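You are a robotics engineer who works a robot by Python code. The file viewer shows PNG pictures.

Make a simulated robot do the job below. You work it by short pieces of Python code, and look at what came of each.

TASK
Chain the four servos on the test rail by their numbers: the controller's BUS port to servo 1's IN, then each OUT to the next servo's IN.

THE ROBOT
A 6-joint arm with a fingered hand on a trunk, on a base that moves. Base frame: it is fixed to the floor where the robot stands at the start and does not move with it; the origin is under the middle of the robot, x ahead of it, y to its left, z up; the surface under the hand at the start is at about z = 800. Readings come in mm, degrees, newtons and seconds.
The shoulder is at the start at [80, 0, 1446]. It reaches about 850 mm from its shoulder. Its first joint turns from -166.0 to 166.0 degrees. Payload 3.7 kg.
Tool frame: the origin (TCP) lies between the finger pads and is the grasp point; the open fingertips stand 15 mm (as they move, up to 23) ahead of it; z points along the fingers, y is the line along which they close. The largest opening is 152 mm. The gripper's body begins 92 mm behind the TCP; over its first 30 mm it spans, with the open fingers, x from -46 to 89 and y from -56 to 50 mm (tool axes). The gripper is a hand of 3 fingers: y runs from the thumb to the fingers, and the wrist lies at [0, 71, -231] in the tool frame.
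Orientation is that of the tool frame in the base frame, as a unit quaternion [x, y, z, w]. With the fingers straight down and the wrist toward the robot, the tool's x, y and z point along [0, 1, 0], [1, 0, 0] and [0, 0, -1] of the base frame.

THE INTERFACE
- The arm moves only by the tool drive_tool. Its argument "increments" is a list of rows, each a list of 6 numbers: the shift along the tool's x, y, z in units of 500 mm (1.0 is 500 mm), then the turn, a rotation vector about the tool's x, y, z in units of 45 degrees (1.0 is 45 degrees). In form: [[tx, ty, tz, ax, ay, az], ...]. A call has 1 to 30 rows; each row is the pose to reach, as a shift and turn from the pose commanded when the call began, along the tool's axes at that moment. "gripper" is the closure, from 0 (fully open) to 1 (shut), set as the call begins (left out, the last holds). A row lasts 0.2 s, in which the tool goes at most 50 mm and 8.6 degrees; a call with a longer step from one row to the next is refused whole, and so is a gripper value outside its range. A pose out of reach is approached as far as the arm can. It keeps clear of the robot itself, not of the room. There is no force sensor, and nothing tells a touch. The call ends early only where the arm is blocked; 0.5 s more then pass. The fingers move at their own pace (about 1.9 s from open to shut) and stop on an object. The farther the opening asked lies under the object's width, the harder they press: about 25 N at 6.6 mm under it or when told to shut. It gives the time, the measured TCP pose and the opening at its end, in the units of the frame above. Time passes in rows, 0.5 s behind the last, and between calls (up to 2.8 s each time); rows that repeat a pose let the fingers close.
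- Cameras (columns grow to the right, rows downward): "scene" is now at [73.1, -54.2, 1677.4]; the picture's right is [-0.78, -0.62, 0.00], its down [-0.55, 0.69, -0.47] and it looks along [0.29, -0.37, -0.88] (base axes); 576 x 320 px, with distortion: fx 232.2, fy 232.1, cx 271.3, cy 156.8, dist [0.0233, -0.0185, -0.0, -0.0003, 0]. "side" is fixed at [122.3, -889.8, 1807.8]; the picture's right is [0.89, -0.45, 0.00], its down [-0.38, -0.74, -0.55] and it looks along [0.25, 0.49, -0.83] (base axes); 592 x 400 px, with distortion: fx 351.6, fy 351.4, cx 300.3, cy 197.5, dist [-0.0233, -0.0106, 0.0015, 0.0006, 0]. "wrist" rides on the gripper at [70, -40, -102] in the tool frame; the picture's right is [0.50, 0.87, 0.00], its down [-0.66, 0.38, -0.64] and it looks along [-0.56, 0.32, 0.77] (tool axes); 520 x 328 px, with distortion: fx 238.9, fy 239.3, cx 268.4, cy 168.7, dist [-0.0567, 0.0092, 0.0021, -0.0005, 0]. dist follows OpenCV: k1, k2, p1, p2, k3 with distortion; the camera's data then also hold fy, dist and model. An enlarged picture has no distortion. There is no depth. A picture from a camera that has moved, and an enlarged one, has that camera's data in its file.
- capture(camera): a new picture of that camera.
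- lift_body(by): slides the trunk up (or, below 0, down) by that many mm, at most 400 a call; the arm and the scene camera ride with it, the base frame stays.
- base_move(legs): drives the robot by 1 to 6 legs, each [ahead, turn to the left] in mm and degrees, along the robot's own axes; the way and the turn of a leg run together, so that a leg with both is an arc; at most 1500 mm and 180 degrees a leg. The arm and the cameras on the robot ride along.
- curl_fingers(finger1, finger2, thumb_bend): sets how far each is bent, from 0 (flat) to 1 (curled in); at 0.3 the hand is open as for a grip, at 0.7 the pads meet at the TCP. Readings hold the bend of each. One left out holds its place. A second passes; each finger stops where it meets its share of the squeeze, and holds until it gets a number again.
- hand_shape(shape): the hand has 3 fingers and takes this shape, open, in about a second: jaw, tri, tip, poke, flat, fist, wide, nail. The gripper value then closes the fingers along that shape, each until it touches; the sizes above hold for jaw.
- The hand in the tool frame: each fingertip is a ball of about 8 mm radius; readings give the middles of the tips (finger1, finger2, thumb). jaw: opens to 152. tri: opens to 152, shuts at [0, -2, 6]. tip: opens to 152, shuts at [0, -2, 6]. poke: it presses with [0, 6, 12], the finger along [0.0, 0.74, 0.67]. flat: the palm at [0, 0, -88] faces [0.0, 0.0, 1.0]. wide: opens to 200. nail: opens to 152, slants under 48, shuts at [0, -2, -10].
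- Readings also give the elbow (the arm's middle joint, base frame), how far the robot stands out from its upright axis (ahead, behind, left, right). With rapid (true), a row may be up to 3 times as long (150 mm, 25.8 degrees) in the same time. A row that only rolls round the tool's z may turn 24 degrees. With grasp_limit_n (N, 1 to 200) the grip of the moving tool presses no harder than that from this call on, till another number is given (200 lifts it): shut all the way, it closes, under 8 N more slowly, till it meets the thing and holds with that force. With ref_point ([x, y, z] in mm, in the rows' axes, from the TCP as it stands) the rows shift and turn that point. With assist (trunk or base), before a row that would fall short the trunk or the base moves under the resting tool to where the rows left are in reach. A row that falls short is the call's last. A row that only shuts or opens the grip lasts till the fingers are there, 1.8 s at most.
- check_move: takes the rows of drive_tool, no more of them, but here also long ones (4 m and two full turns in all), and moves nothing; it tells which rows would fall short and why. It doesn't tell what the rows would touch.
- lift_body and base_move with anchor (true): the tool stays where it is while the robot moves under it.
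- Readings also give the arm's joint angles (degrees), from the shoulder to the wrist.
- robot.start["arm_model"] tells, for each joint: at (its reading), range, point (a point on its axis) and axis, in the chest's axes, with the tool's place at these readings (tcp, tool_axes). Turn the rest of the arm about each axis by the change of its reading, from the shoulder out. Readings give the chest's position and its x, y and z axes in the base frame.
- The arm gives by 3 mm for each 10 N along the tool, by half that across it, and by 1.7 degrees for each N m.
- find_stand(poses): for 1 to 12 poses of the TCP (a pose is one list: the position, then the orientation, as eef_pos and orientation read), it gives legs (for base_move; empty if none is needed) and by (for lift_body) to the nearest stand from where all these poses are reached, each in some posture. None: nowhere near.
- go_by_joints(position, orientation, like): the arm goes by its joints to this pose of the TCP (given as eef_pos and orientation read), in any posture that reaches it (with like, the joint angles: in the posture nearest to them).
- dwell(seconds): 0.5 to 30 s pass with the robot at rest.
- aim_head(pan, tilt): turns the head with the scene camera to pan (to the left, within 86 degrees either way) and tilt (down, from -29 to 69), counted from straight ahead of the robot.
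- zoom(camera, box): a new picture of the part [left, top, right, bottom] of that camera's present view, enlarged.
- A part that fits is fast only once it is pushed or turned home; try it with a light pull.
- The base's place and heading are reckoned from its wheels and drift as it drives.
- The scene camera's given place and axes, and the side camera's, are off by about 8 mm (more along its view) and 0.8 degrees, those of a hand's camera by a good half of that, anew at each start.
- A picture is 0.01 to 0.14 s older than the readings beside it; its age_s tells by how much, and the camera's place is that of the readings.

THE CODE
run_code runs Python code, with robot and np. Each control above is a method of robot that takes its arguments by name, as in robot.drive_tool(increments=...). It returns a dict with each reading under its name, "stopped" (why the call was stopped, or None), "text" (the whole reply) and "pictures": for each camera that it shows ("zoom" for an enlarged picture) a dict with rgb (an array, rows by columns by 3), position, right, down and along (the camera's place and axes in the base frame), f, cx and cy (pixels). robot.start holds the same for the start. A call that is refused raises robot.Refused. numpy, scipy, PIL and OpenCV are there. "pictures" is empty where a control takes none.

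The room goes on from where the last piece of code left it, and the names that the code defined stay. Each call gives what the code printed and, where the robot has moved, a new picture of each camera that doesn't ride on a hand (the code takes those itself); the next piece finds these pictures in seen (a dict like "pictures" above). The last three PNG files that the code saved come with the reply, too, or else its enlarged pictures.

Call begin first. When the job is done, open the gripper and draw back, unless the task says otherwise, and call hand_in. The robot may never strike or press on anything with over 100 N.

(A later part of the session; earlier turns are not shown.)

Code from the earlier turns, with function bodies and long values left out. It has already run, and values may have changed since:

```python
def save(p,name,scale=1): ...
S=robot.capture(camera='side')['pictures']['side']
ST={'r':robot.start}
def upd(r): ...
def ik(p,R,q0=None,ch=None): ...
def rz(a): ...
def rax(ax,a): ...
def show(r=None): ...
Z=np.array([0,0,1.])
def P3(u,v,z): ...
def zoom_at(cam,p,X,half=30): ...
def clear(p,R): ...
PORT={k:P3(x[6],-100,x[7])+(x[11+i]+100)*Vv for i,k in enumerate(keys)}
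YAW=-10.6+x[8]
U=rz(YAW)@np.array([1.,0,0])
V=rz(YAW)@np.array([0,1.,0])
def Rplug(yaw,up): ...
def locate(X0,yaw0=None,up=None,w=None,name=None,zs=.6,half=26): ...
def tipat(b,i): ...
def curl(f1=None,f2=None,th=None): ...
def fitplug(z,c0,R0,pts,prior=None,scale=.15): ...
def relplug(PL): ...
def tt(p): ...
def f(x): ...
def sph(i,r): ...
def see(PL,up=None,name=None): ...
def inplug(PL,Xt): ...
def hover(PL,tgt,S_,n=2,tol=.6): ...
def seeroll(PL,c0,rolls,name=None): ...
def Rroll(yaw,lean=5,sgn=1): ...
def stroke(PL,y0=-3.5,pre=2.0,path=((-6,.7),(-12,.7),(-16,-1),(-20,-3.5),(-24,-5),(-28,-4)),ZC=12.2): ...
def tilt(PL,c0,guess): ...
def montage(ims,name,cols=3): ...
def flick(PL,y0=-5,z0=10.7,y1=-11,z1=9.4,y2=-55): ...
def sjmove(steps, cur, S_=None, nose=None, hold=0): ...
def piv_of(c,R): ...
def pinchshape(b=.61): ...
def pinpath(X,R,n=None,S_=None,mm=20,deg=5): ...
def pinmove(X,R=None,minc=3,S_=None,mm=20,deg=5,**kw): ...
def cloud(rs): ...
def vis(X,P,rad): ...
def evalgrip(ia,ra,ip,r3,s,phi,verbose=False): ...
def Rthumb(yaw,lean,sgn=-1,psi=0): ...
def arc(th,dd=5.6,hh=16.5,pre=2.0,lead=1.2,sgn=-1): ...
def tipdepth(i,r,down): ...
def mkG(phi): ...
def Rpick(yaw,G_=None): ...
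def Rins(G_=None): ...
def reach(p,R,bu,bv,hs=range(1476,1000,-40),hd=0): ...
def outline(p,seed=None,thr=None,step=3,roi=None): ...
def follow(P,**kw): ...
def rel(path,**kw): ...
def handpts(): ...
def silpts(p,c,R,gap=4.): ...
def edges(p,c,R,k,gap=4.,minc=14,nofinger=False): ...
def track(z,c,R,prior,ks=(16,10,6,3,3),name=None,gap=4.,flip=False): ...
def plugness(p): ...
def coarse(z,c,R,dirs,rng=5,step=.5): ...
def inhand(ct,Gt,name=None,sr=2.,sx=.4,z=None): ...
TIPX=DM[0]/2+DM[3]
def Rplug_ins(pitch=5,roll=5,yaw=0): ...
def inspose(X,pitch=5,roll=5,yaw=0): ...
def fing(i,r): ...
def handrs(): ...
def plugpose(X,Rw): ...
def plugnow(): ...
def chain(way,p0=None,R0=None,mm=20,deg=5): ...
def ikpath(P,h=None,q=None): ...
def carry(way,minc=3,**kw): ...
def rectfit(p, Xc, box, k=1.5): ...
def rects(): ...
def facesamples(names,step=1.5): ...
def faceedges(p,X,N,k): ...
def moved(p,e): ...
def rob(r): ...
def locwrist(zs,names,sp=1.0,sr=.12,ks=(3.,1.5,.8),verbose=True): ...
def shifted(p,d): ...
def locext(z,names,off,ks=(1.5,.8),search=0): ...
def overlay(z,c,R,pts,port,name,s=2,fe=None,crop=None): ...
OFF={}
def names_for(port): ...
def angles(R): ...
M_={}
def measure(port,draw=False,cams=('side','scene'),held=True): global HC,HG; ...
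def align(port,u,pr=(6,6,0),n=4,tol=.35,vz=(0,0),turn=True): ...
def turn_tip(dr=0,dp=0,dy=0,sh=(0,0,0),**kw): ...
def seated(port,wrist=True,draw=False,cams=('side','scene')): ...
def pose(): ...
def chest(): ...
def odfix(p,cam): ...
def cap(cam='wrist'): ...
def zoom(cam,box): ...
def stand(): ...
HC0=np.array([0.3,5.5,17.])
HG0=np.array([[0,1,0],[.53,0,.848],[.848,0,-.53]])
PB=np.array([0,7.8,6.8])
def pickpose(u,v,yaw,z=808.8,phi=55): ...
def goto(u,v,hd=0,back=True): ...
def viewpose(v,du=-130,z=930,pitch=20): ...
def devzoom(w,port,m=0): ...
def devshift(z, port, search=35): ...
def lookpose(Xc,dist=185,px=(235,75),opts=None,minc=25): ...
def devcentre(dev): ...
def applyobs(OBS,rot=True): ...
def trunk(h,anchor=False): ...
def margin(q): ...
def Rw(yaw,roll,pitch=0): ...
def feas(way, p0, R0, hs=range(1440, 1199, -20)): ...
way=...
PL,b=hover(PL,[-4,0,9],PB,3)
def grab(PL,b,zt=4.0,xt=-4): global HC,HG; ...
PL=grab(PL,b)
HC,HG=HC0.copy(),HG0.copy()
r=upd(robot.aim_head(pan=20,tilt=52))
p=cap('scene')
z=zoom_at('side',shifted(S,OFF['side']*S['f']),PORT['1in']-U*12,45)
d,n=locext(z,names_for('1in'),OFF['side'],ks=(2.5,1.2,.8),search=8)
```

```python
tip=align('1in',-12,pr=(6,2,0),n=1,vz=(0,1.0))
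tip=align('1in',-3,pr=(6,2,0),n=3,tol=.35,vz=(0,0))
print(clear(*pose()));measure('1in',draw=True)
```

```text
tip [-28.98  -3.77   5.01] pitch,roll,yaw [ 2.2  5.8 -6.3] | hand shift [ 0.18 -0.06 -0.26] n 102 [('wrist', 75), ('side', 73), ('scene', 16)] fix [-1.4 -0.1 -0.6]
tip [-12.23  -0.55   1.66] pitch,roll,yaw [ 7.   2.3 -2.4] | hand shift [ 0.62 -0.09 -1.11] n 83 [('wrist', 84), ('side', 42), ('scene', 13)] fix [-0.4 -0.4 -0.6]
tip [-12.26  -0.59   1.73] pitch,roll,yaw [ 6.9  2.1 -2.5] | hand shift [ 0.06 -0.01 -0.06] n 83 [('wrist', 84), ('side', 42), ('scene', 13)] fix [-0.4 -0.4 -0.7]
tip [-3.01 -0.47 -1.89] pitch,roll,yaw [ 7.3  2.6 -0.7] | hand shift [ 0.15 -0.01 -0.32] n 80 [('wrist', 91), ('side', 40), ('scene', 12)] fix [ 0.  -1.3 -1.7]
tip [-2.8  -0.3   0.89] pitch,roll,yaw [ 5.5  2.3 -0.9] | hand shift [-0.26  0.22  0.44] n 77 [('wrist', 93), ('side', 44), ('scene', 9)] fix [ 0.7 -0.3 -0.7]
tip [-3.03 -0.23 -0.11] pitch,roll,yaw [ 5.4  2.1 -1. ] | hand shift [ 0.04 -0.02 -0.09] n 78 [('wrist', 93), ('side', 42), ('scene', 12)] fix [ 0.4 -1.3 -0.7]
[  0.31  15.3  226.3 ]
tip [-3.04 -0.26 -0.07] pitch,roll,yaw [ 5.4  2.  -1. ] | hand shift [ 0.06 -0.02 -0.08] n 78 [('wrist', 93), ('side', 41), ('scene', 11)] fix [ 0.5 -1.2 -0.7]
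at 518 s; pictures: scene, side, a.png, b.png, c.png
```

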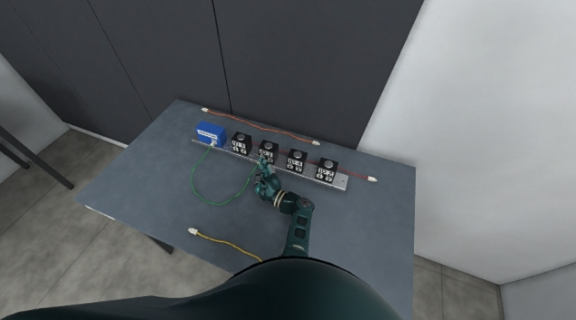

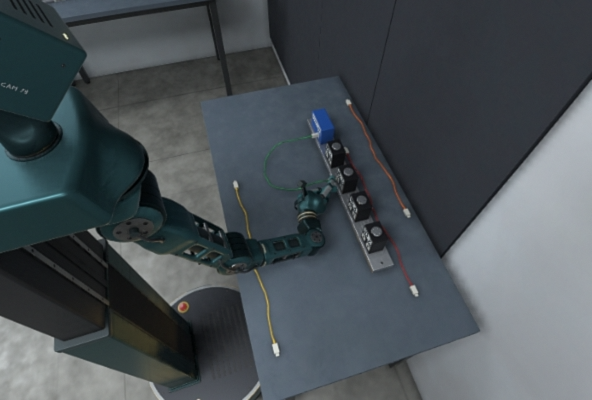

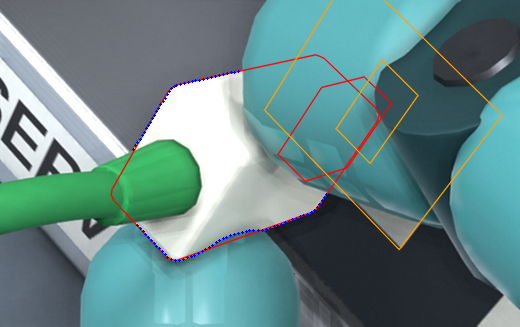

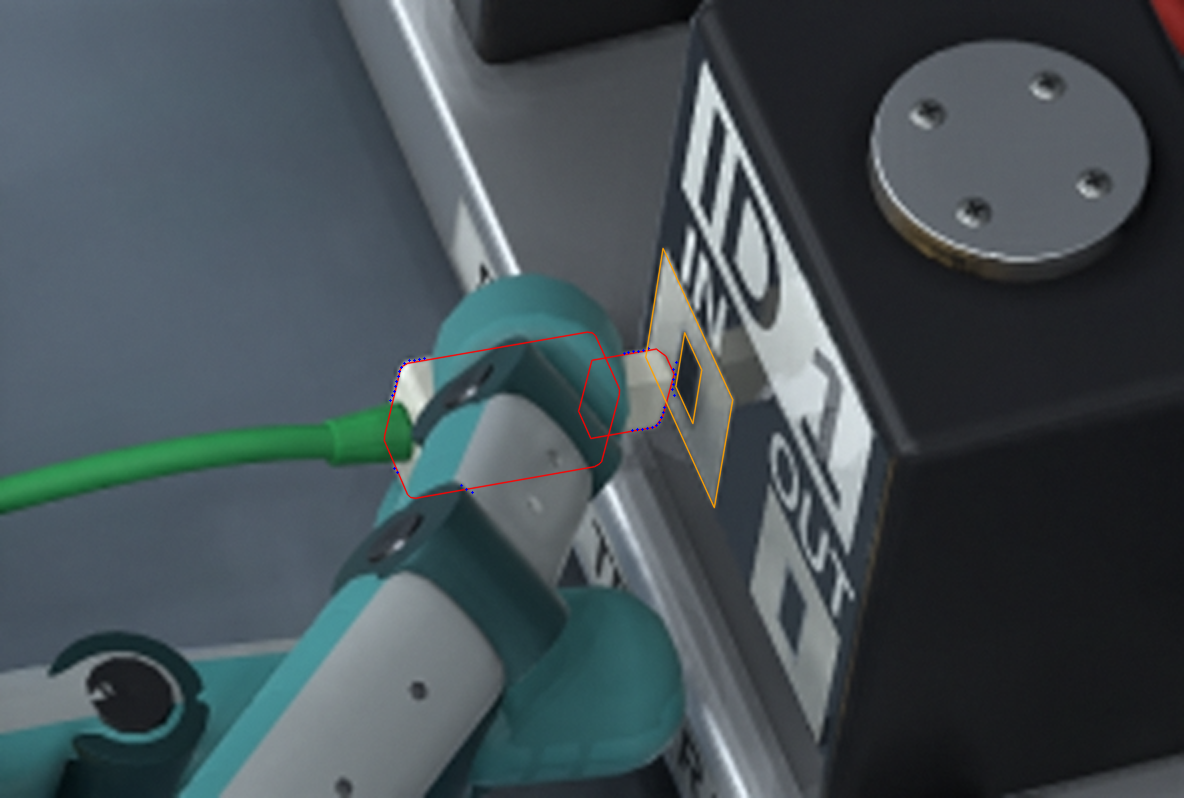

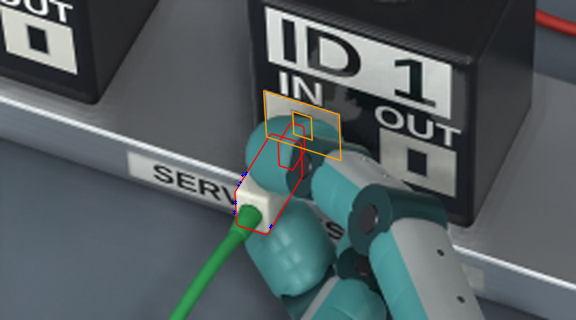

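```python
CMD={}
def push(port,step=2.5,n=6,lag=4.5,first=None,home=7.6):
    tip=M_['tip']
    if first: CMD['u']=tip[0]
    for k in range(n):
        d=np.clip(-np.array([tip[1]+.2,tip[2]])*.6,-.4,.4) if tip[0]<2 else np.zeros(2)
        rel([P3(step,*d)],mm=1.5);CMD['u']+=step;tip,an=measure(port)
        if tip[0]>home or CMD['u']-tip[0]>lag: break
    print('commanded',round(CMD['u'],1),'tip',tip,clear(*pose()));return tip
tip=push('1in',first=True);measure('1in',draw=True)
```

```text
tip [-0.97  0.09 -0.81] pitch,roll,yaw [ 5.7  1.9 -2.2] | hand shift [-0.02  0.15  0.06] n 79 [('wrist', 95), ('side', 46), ('scene', 12)] fix [ 0.1 -0.5 -0.5]
tip [ 0.21 -0.47 -0.4 ] pitch,roll,yaw [ 6.2  1.9 -1.4] | hand shift [ 0.04 -0.27 -0.36] n 78 [('wrist', 93), ('side', 25), ('scene', 16)] fix [-0.2 -0.3 -0.7]
tip [ 0.62 -0.38 -0.34] pitch,roll,yaw [ 6.6  1.8 -0.2] | hand shift [ 0.04 -0.55 -0.7 ] n 77 [('wrist', 93), ('side', 22), ('scene', 13)] fix [-0.6 -0.6 -0.9]
tip [ 0.86 -0.41 -0.32] pitch,roll,yaw [ 8.   2.1 -0.8] | hand shift [-0.07 -0.06 -0.23] n 79 [('wrist', 93), ('side', 26), ('scene', 17)] fix [-0.6 -0.7 -1.6]
commanded 7.0 tip [ 0.86 -0.41 -0.32] [  2.25   9.57 220.57]
tip [ 0.87 -0.32 -0.41] pitch,roll,yaw [ 8.2  2.3 -0.7] | hand shift [-0.05 -0.01  0.06] n 79 [('wrist', 91), ('side', 25), ('scene', 21)] fix [-0.6 -0.7 -1.5]
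at 523 s; pictures: scene, side, a.png, b.png, c.png
```

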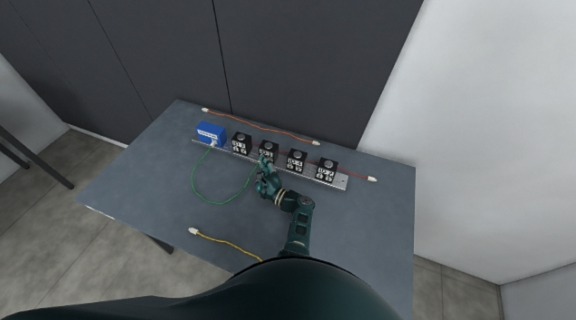

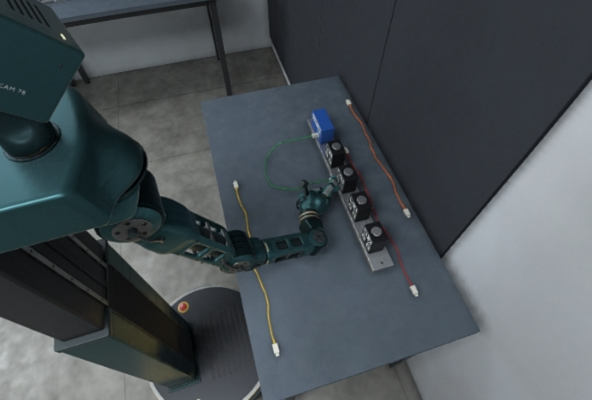

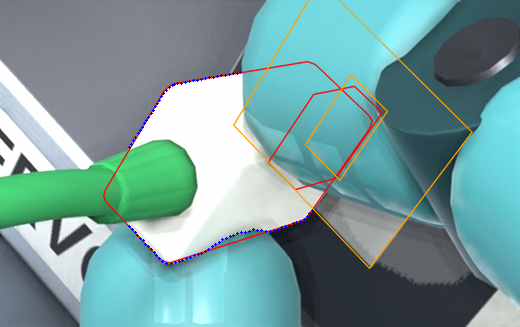

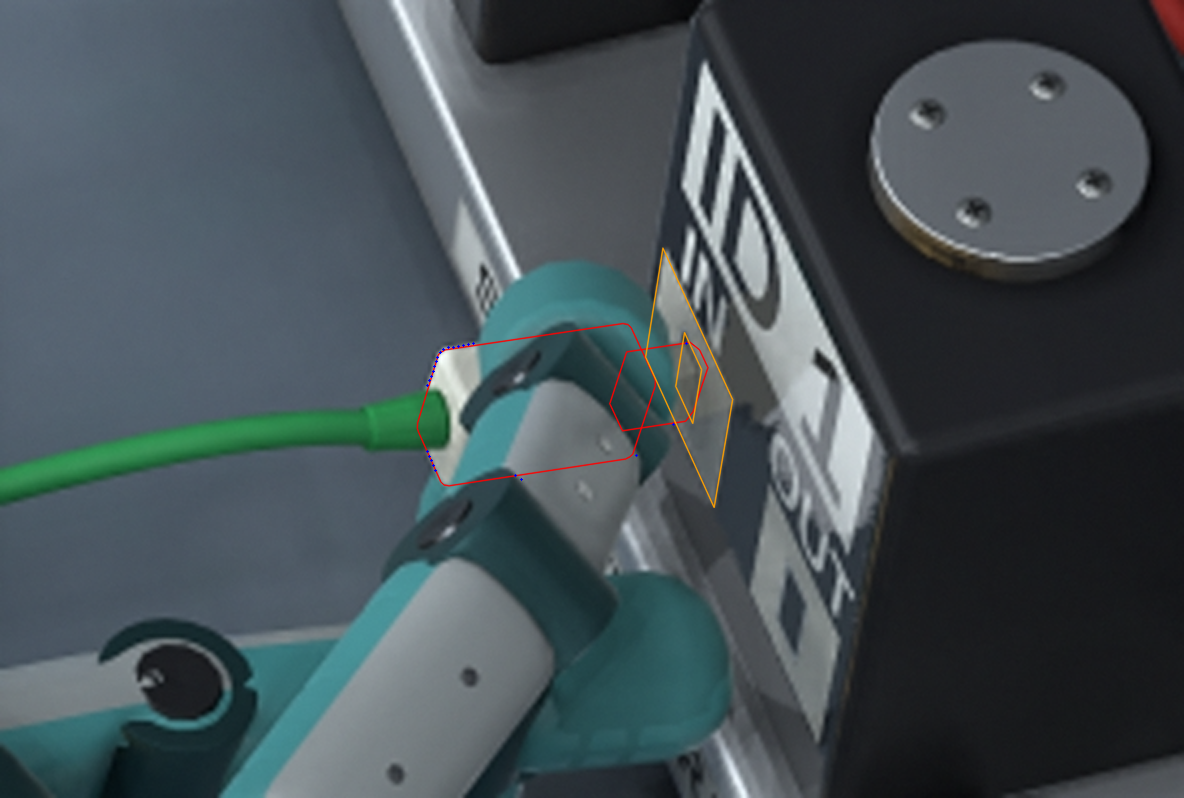

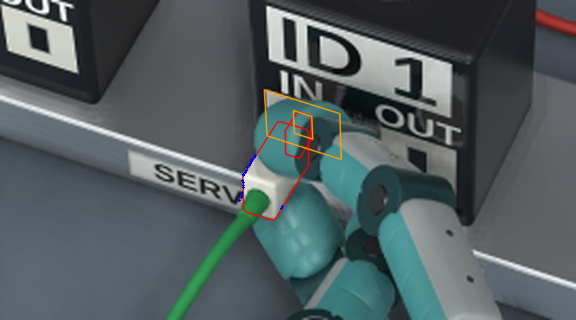

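```python
rel([P3(-8,0,0)],mm=2)
tip=align('1in',-1.5,pr=(5,1.5,0),n=3,tol=.25,vz=(-.1,.45))
print(clear(*pose()))
```

```text
tip [-1.1  -0.5   0.48] pitch,roll,yaw [ 6.7  2.5 -5. ] | hand shift [0.1  1.09 1.12] n 76 [('wrist', 94), ('side', 46), ('scene', 10)] fix [ 0.2  0.  -0.4]
tip [-0.7  -0.32 -0.83] pitch,roll,yaw [5.1 1.4 2.9] | hand shift [-0.04 -0.32  0.02] n 80 [('wrist', 94), ('side', 32), ('scene', 11)] fix [-0.2 -1.  -0.9]
tip [-1.87  0.92  1.29] pitch,roll,yaw [4.5 1.3 0.1] | hand shift [ 0.06 -0.04 -0.05] n 75 [('wrist', 91), ('side', 42), ('scene', 13)] fix [ 0.1 -0.7 -1.1]
tip [-1.4  -0.59  0.88] pitch,roll,yaw [4.7 1.2 0.2] | hand shift [ 0.03 -0.03 -0.08] n 78 [('wrist', 91), ('side', 41), ('scene', 15)] fix [-0.5 -0.6 -2.1]
[  0.73  11.78 222.78]
at 527 s; pictures: scene, side, 1401_zoom.png, 1402_zoom.png, 1404_zoom.png
```

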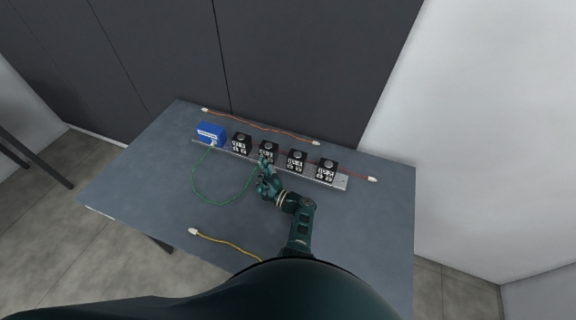

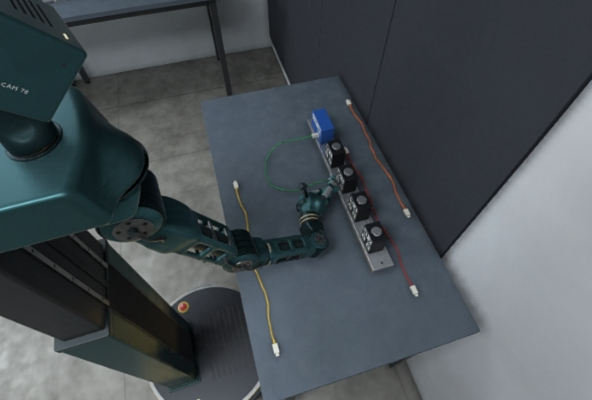

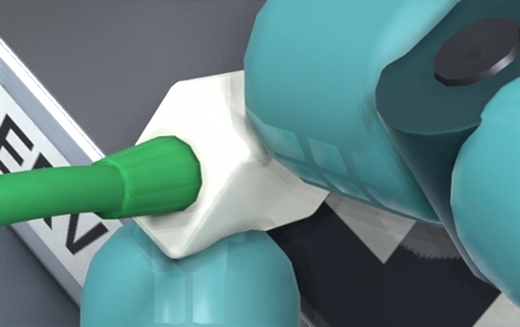

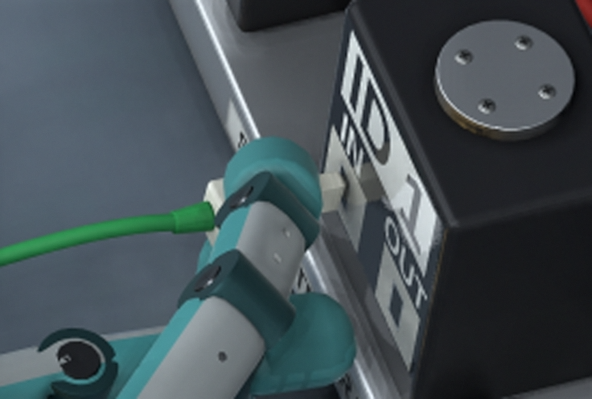

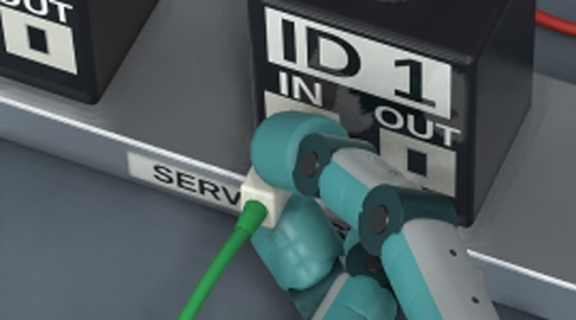

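```python
def peck(port,tv=-.1,tz=.4,depth=2.3):
    tip=M_['tip'];d=np.array([tv,tz])-tip[1:]
    rel([P3(min(0,-.6-tip[0])+.0,*d),P3(depth-tip[0],*d)],mm=1.2);CMD['u']=depth;return measure(port)[0]
tip=peck('1in')
measure('1in',draw=True)
```

```text
tip [ 0.59 -0.44 -0.07] pitch,roll,yaw [5.5 1.3 0.3] | hand shift [-0.18 -0.18 -0.18] n 79 [('wrist', 92), ('side', 22), ('scene', 17)] fix [-0.1 -0.6 -1.1]
tip [ 0.59 -0.47 -0.03] pitch,roll,yaw [5.5 1.3 0.3] | hand shift [ 0.04 -0.01 -0.04] n 79 [('wrist', 93), ('side', 21), ('scene', 15)] fix [-0.  -0.6 -1.1]
at 528 s; pictures: scene, side, a.png, b.png, c.png
```

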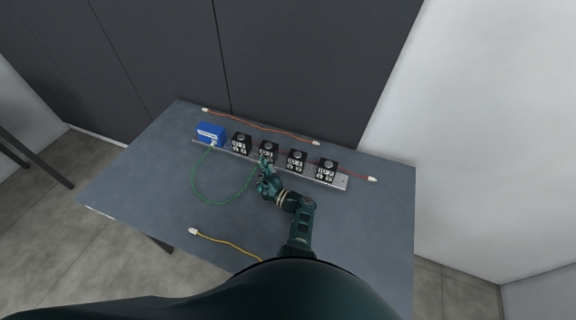

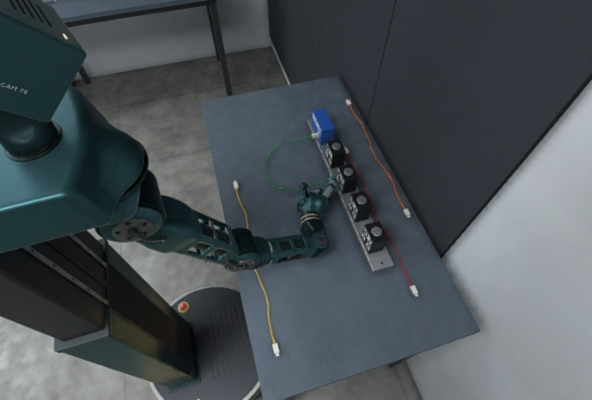

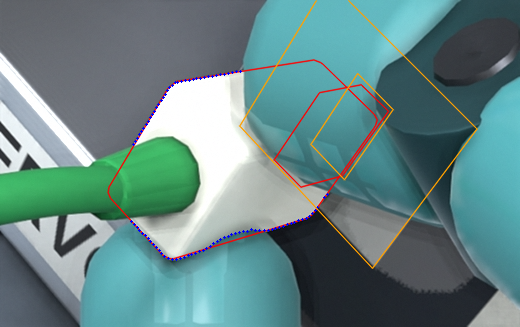

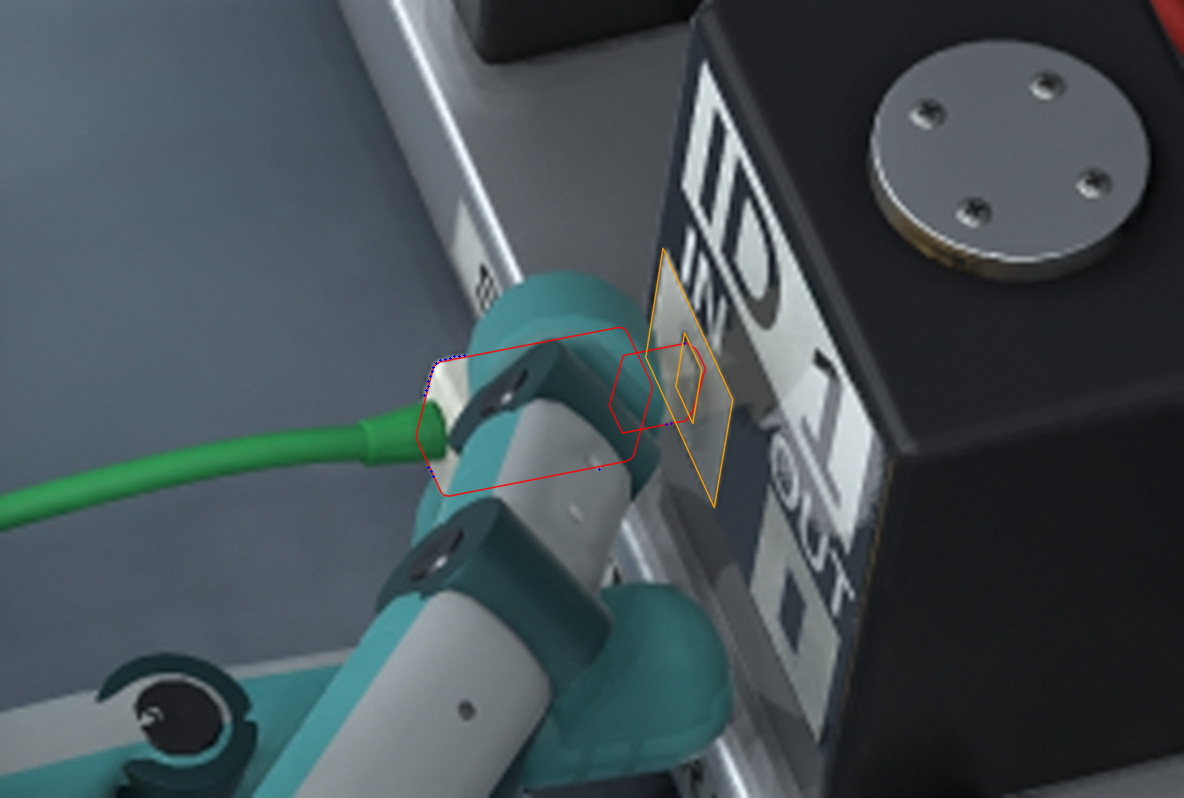

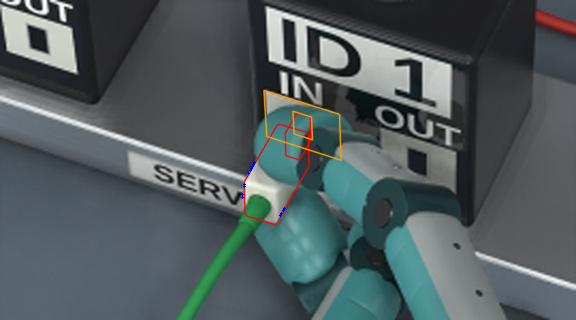

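```python
rel([P3(0,1.0,0.6)],mm=1);tip,an=measure('1in')
rel([P3(1.5,0,0)],mm=1);CMD['u']+=1.5;tip,an=measure('1in',draw=True);print(CMD)
```

```text
tip [ 0.89 -0.48 -0.01] pitch,roll,yaw [ 6.7  1.8 -2.1] | hand shift [-0.12  0.21 -0.01] n 75 [('wrist', 95), ('side', 23), ('scene', 18)] fix [ 0.2 -0.4 -1. ]
tip [ 1.07 -0.49  0.09] pitch,roll,yaw [ 7.5  1.6 -1.2] | hand shift [-0.04 -0.24 -0.22] n 79 [('wrist', 90), ('side', 23), ('scene', 22)] fix [ 0.5 -1.3 -1.3]
{'u': 3.8}
at 530 s; pictures: scene, side, a.png, b.png, c.png
```

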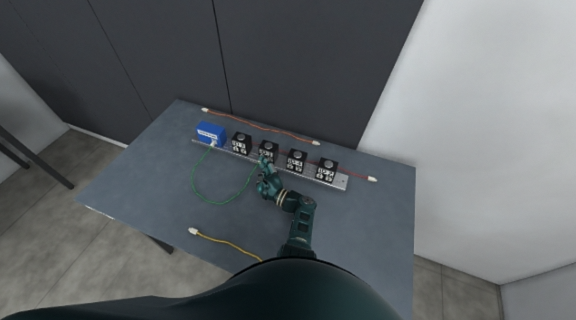

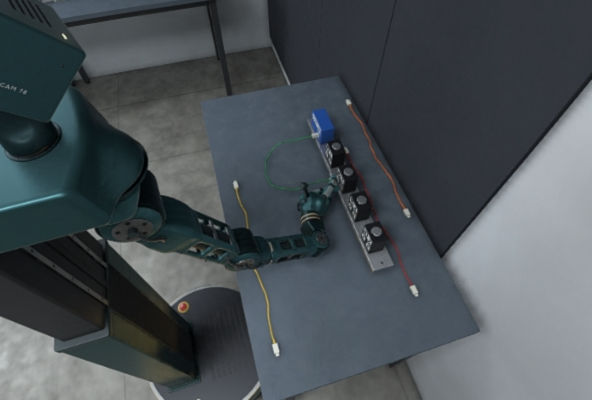

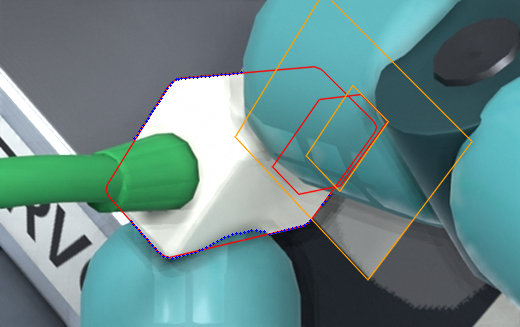

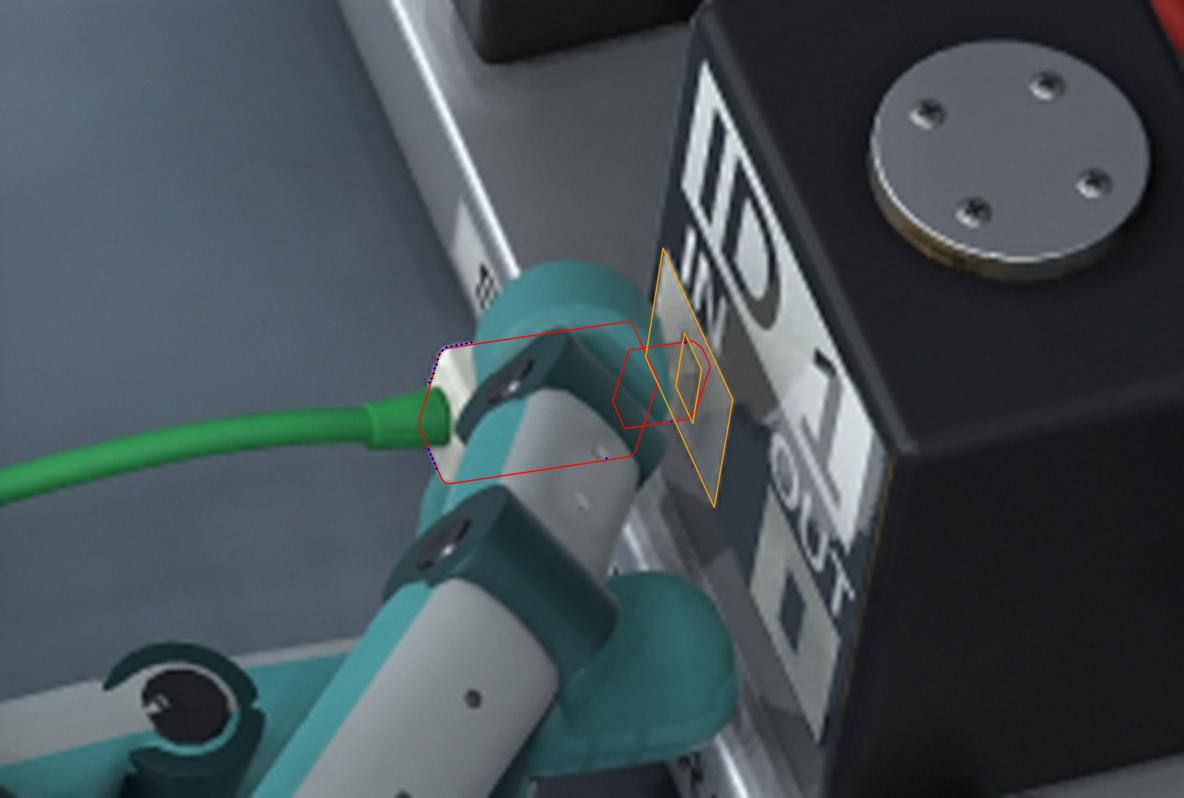

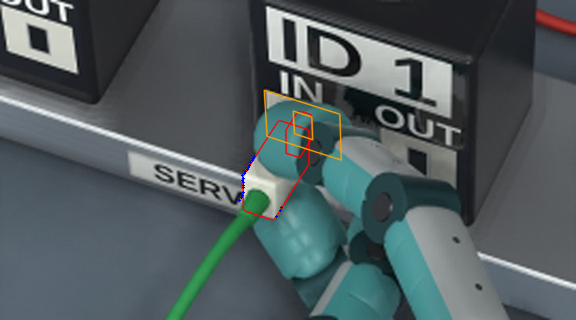

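```python
rel([P3(0,0,-1.3)],mm=1);tip,an=measure('1in');print(clear(*pose()))
for k in range(2):
    rel([P3(2,0,0)],mm=1);CMD['u']+=2;tip,an=measure('1in',draw=k==1);print(CMD)
```

```text
tip [ 1.03 -0.44  0.07] pitch,roll,yaw [ 5.5  1.4 -1. ] | hand shift [ 0.27 -0.15 -0.23] n 76 [('wrist', 96), ('side', 22), ('scene', 16)] fix [ 0.6 -0.6 -0.7]
[ -1.52   9.13 220.13]
tip [ 1.14 -0.44  0.18] pitch,roll,yaw [ 5.6  1.3 -2. ] | hand shift [ 0.05 -0.02 -0.27] n 76 [('wrist', 97), ('side', 22), ('scene', 18)] fix [ 0.6 -0.6 -0.7]
{'u': 5.8}
tip [ 1.47 -0.49  0.38] pitch,roll,yaw [ 6.7  1.2 -1.5] | hand shift [ 0.02 -0.32 -0.38] n 78 [('wrist', 93), ('side', 26), ('scene', 19)] fix [-0.7 -0.7 -2.1]
{'u': 7.8}
at 533 s; pictures: scene, side, a.png, b.png, c.png
```

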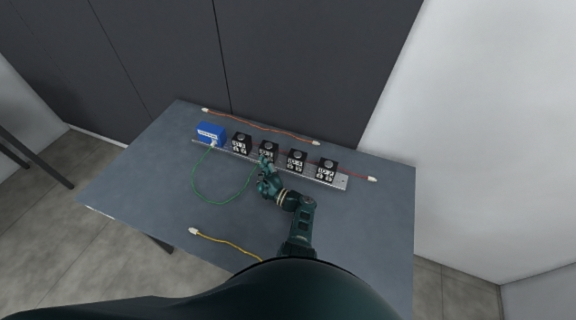

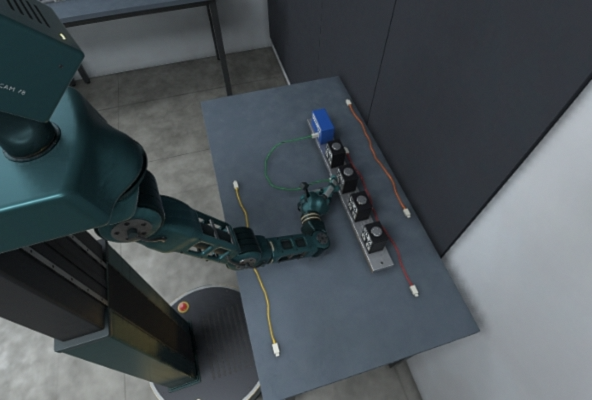

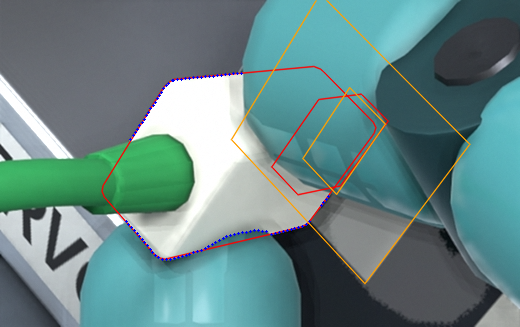

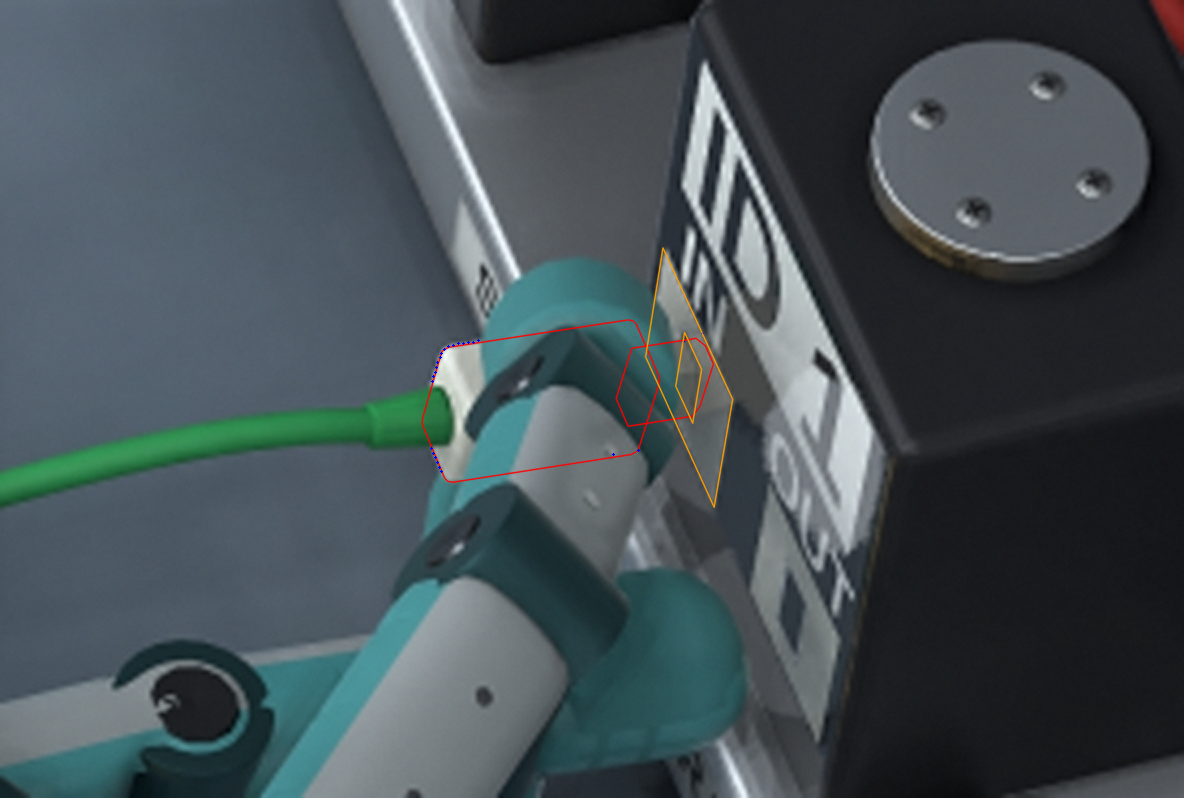

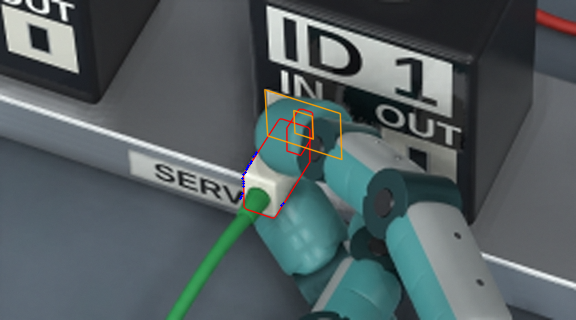

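```python
def wiggle(adv=0,a=1.5,s=.7,dz=0,dv=0):
    c,Rq=plugnow();T=c+Rq[:,0]*TIPX;p,R=pose();arm=T-p;path=[]
    seq=[(-a,0,s,0),(-a,a,0,0),(0,a*.6,-s,0),(a*.5,0,0,0),(0,0,0,0)]
    for i,(dr,dp,sv,sz) in enumerate(seq):
        dR=rax(V,dp)@rax(U,dr);f=(i+1)/len(seq);it=(P3(adv*f,sv+dv*f,sz+dz*f)-(dR@arm-arm),dR);path+=[it,it]
    return rel(path,mm=3,deg=3)
wiggle(1.0);CMD['u']+=1;tip,an=measure('1in',draw=True);print(CMD,clear(*pose()),ST['r']['fingertips'])
```

```text
tip [ 1.79 -0.32  0.46] pitch,roll,yaw [ 6.3  1.4 -0.7] | hand shift [ 0.15 -0.26 -0.27] n 76 [('wrist', 90), ('side', 26), ('scene', 19)] fix [ 0.1 -1.4 -0.6]
{'u': 8.8} [ -1.14   7.05 218.05] [[12.1, 7.4, 11.2], [-12.3, 6.7, 9.3], [0.5, 36.2, -11.9]]
at 535 s; pictures: scene, side, a.png, b.png, c.png
```

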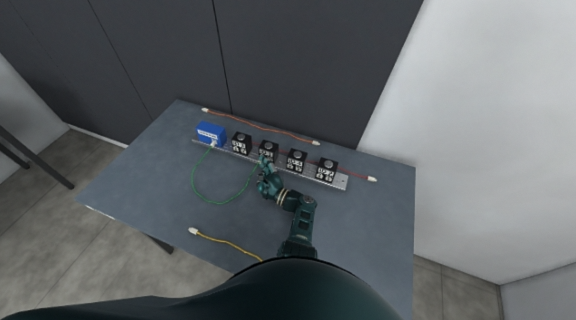

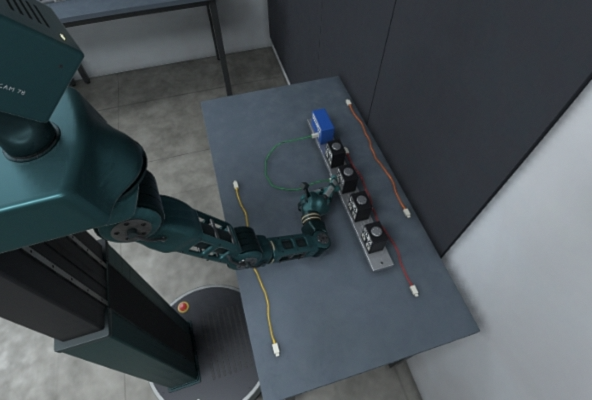

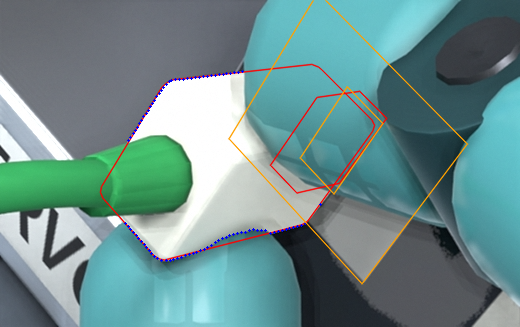

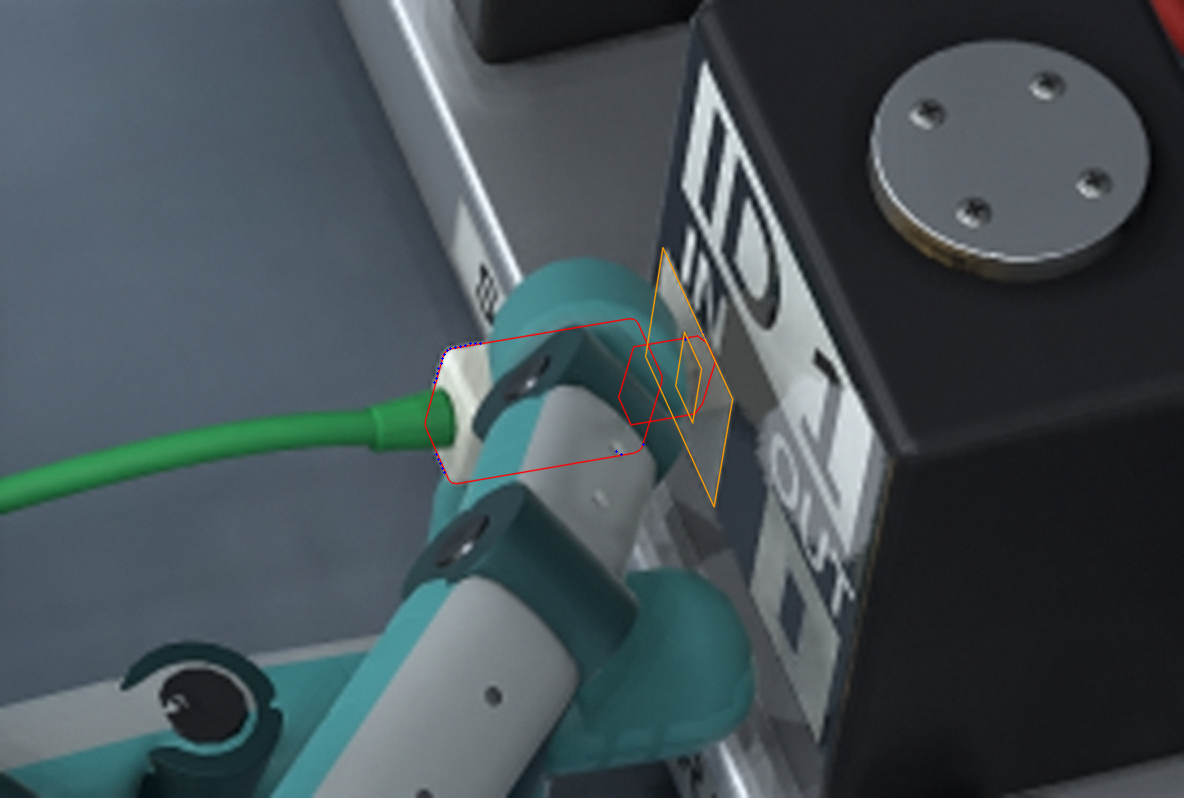

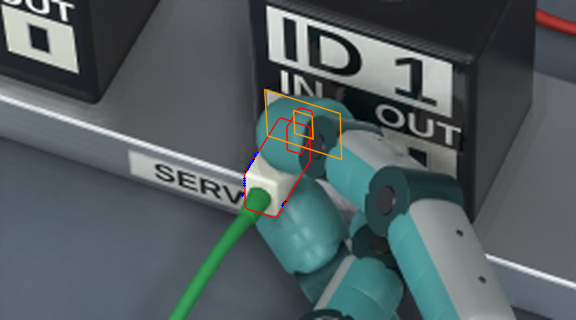

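```python
turn_tip(-1.0,-2.0,0,sh=(0.5,0,0));CMD['u']+=.5;tip,an=measure('1in');print(clear(*pose()))
wiggle(.5,a=1.2);CMD['u']+=.5;tip,an=measure('1in',draw=True);print(CMD,clear(*pose()),ST['r']['fingertips'])
```

```text
tip [ 2.62 -0.46  0.82] pitch,roll,yaw [ 2.4  1.5 -0.8] | hand shift [ 0.37 -0.26 -0.67] n 76 [('wrist', 95), ('side', 35), ('scene', 17)] fix [-0.5 -1.  -0.9]
[ -2.86   4.96 215.96]
tip [ 3.11 -0.26  0.47] pitch,roll,yaw [1.2 1.5 2.2] | hand shift [-0.24 -0.14  0.29] n 80 [('wrist', 91), ('side', 36), ('scene', 18)] fix [ 0.4 -0.8 -1.5]
{'u': 9.8} [ -2.67   5.53 216.53] [[13.3, 7.5, 10.1], [-12.9, 7.3, 10.6], [0.5, 36.2, -11.9]]
at 539 s; pictures: scene, side, a.png, b.png, c.png
```

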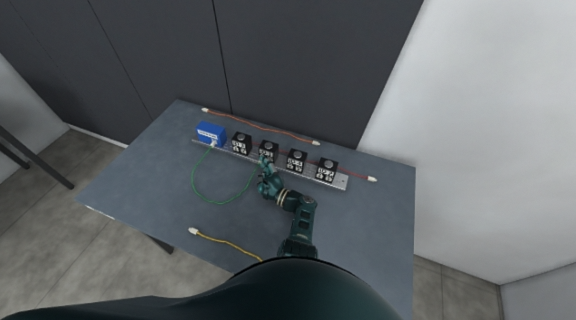

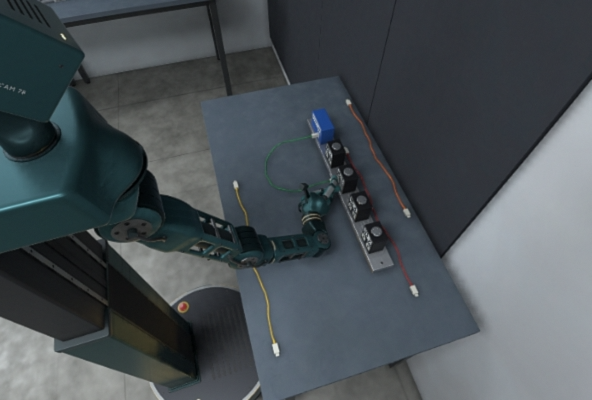

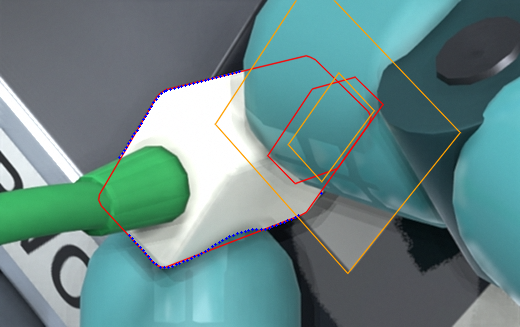

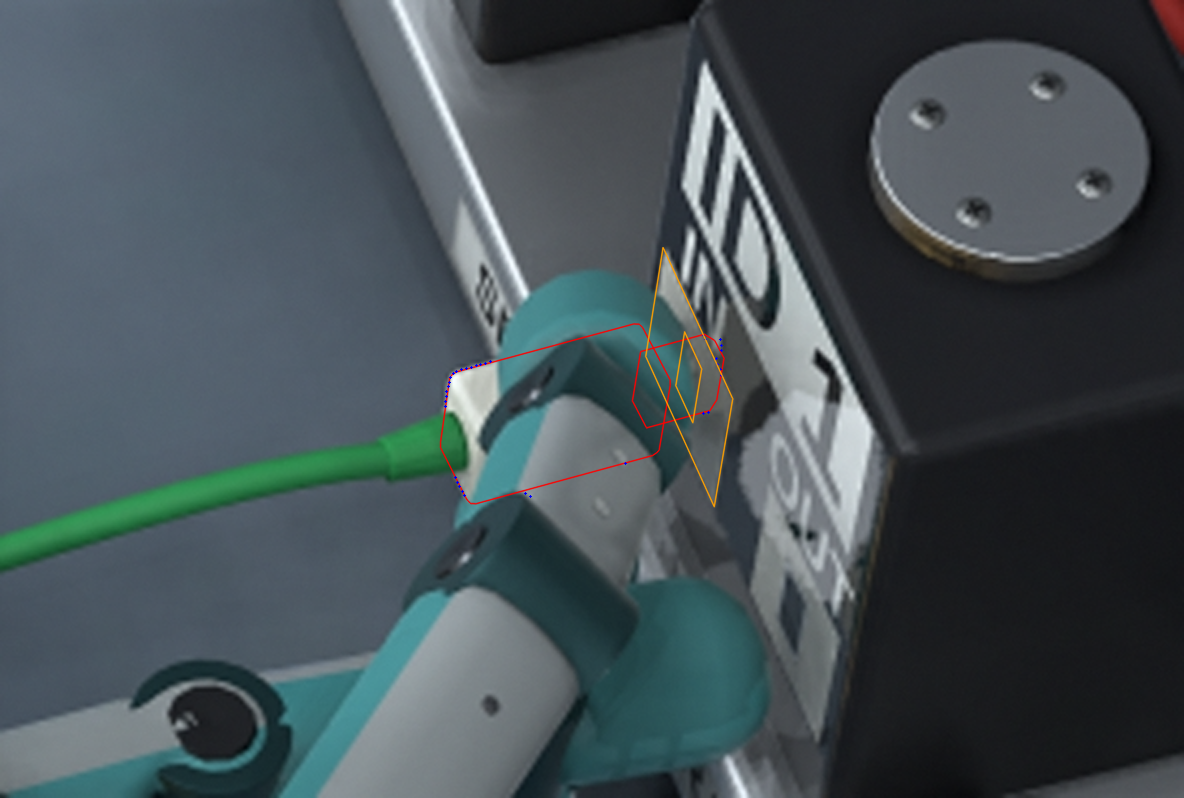

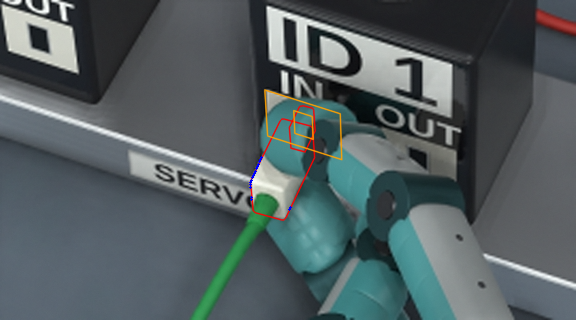

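```python
turn_tip(0,0.5,-3,sh=(1.5,0,0));CMD['u']+=1.5;tip,an=measure('1in');print(clear(*pose()))
for k in range(2):
    rel([P3(2,0,0)],mm=1);CMD['u']+=2;tip,an=measure('1in',draw=k==1);print(CMD,clear(*pose()))
```

```text
tip [ 3.37 -0.35  0.87] pitch,roll,yaw [ 1.   1.8 -2.3] | hand shift [-0.07 -0.02 -0.35] n 78 [('wrist', 95), ('side', 34), ('scene', 20)] fix [-0.  -0.9 -1.6]
[ -1.78   6.97 217.97]
tip [ 3.46 -0.3   0.75] pitch,roll,yaw [ 0.3  1.7 -1.7] | hand shift [-0.02 -0.24 -0.34] n 77 [('wrist', 94), ('side', 33), ('scene', 15)] fix [ 0.  -1.  -1.6]
{'u': 13.3} [ -2.18   6.39 217.39]
tip [ 6.7  -0.39  0.86] pitch,roll,yaw [ 0.4  1.7 -1. ] | hand shift [-0.07 -0.01 -0.11] n 78 [('wrist', 99), ('side', 23), ('scene', 19)] fix [ 0.1 -0.4 -1.7]
{'u': 15.3} [ -0.83   2.38 213.38]
at 542 s; pictures: scene, side, a.png, b.png, c.png
```

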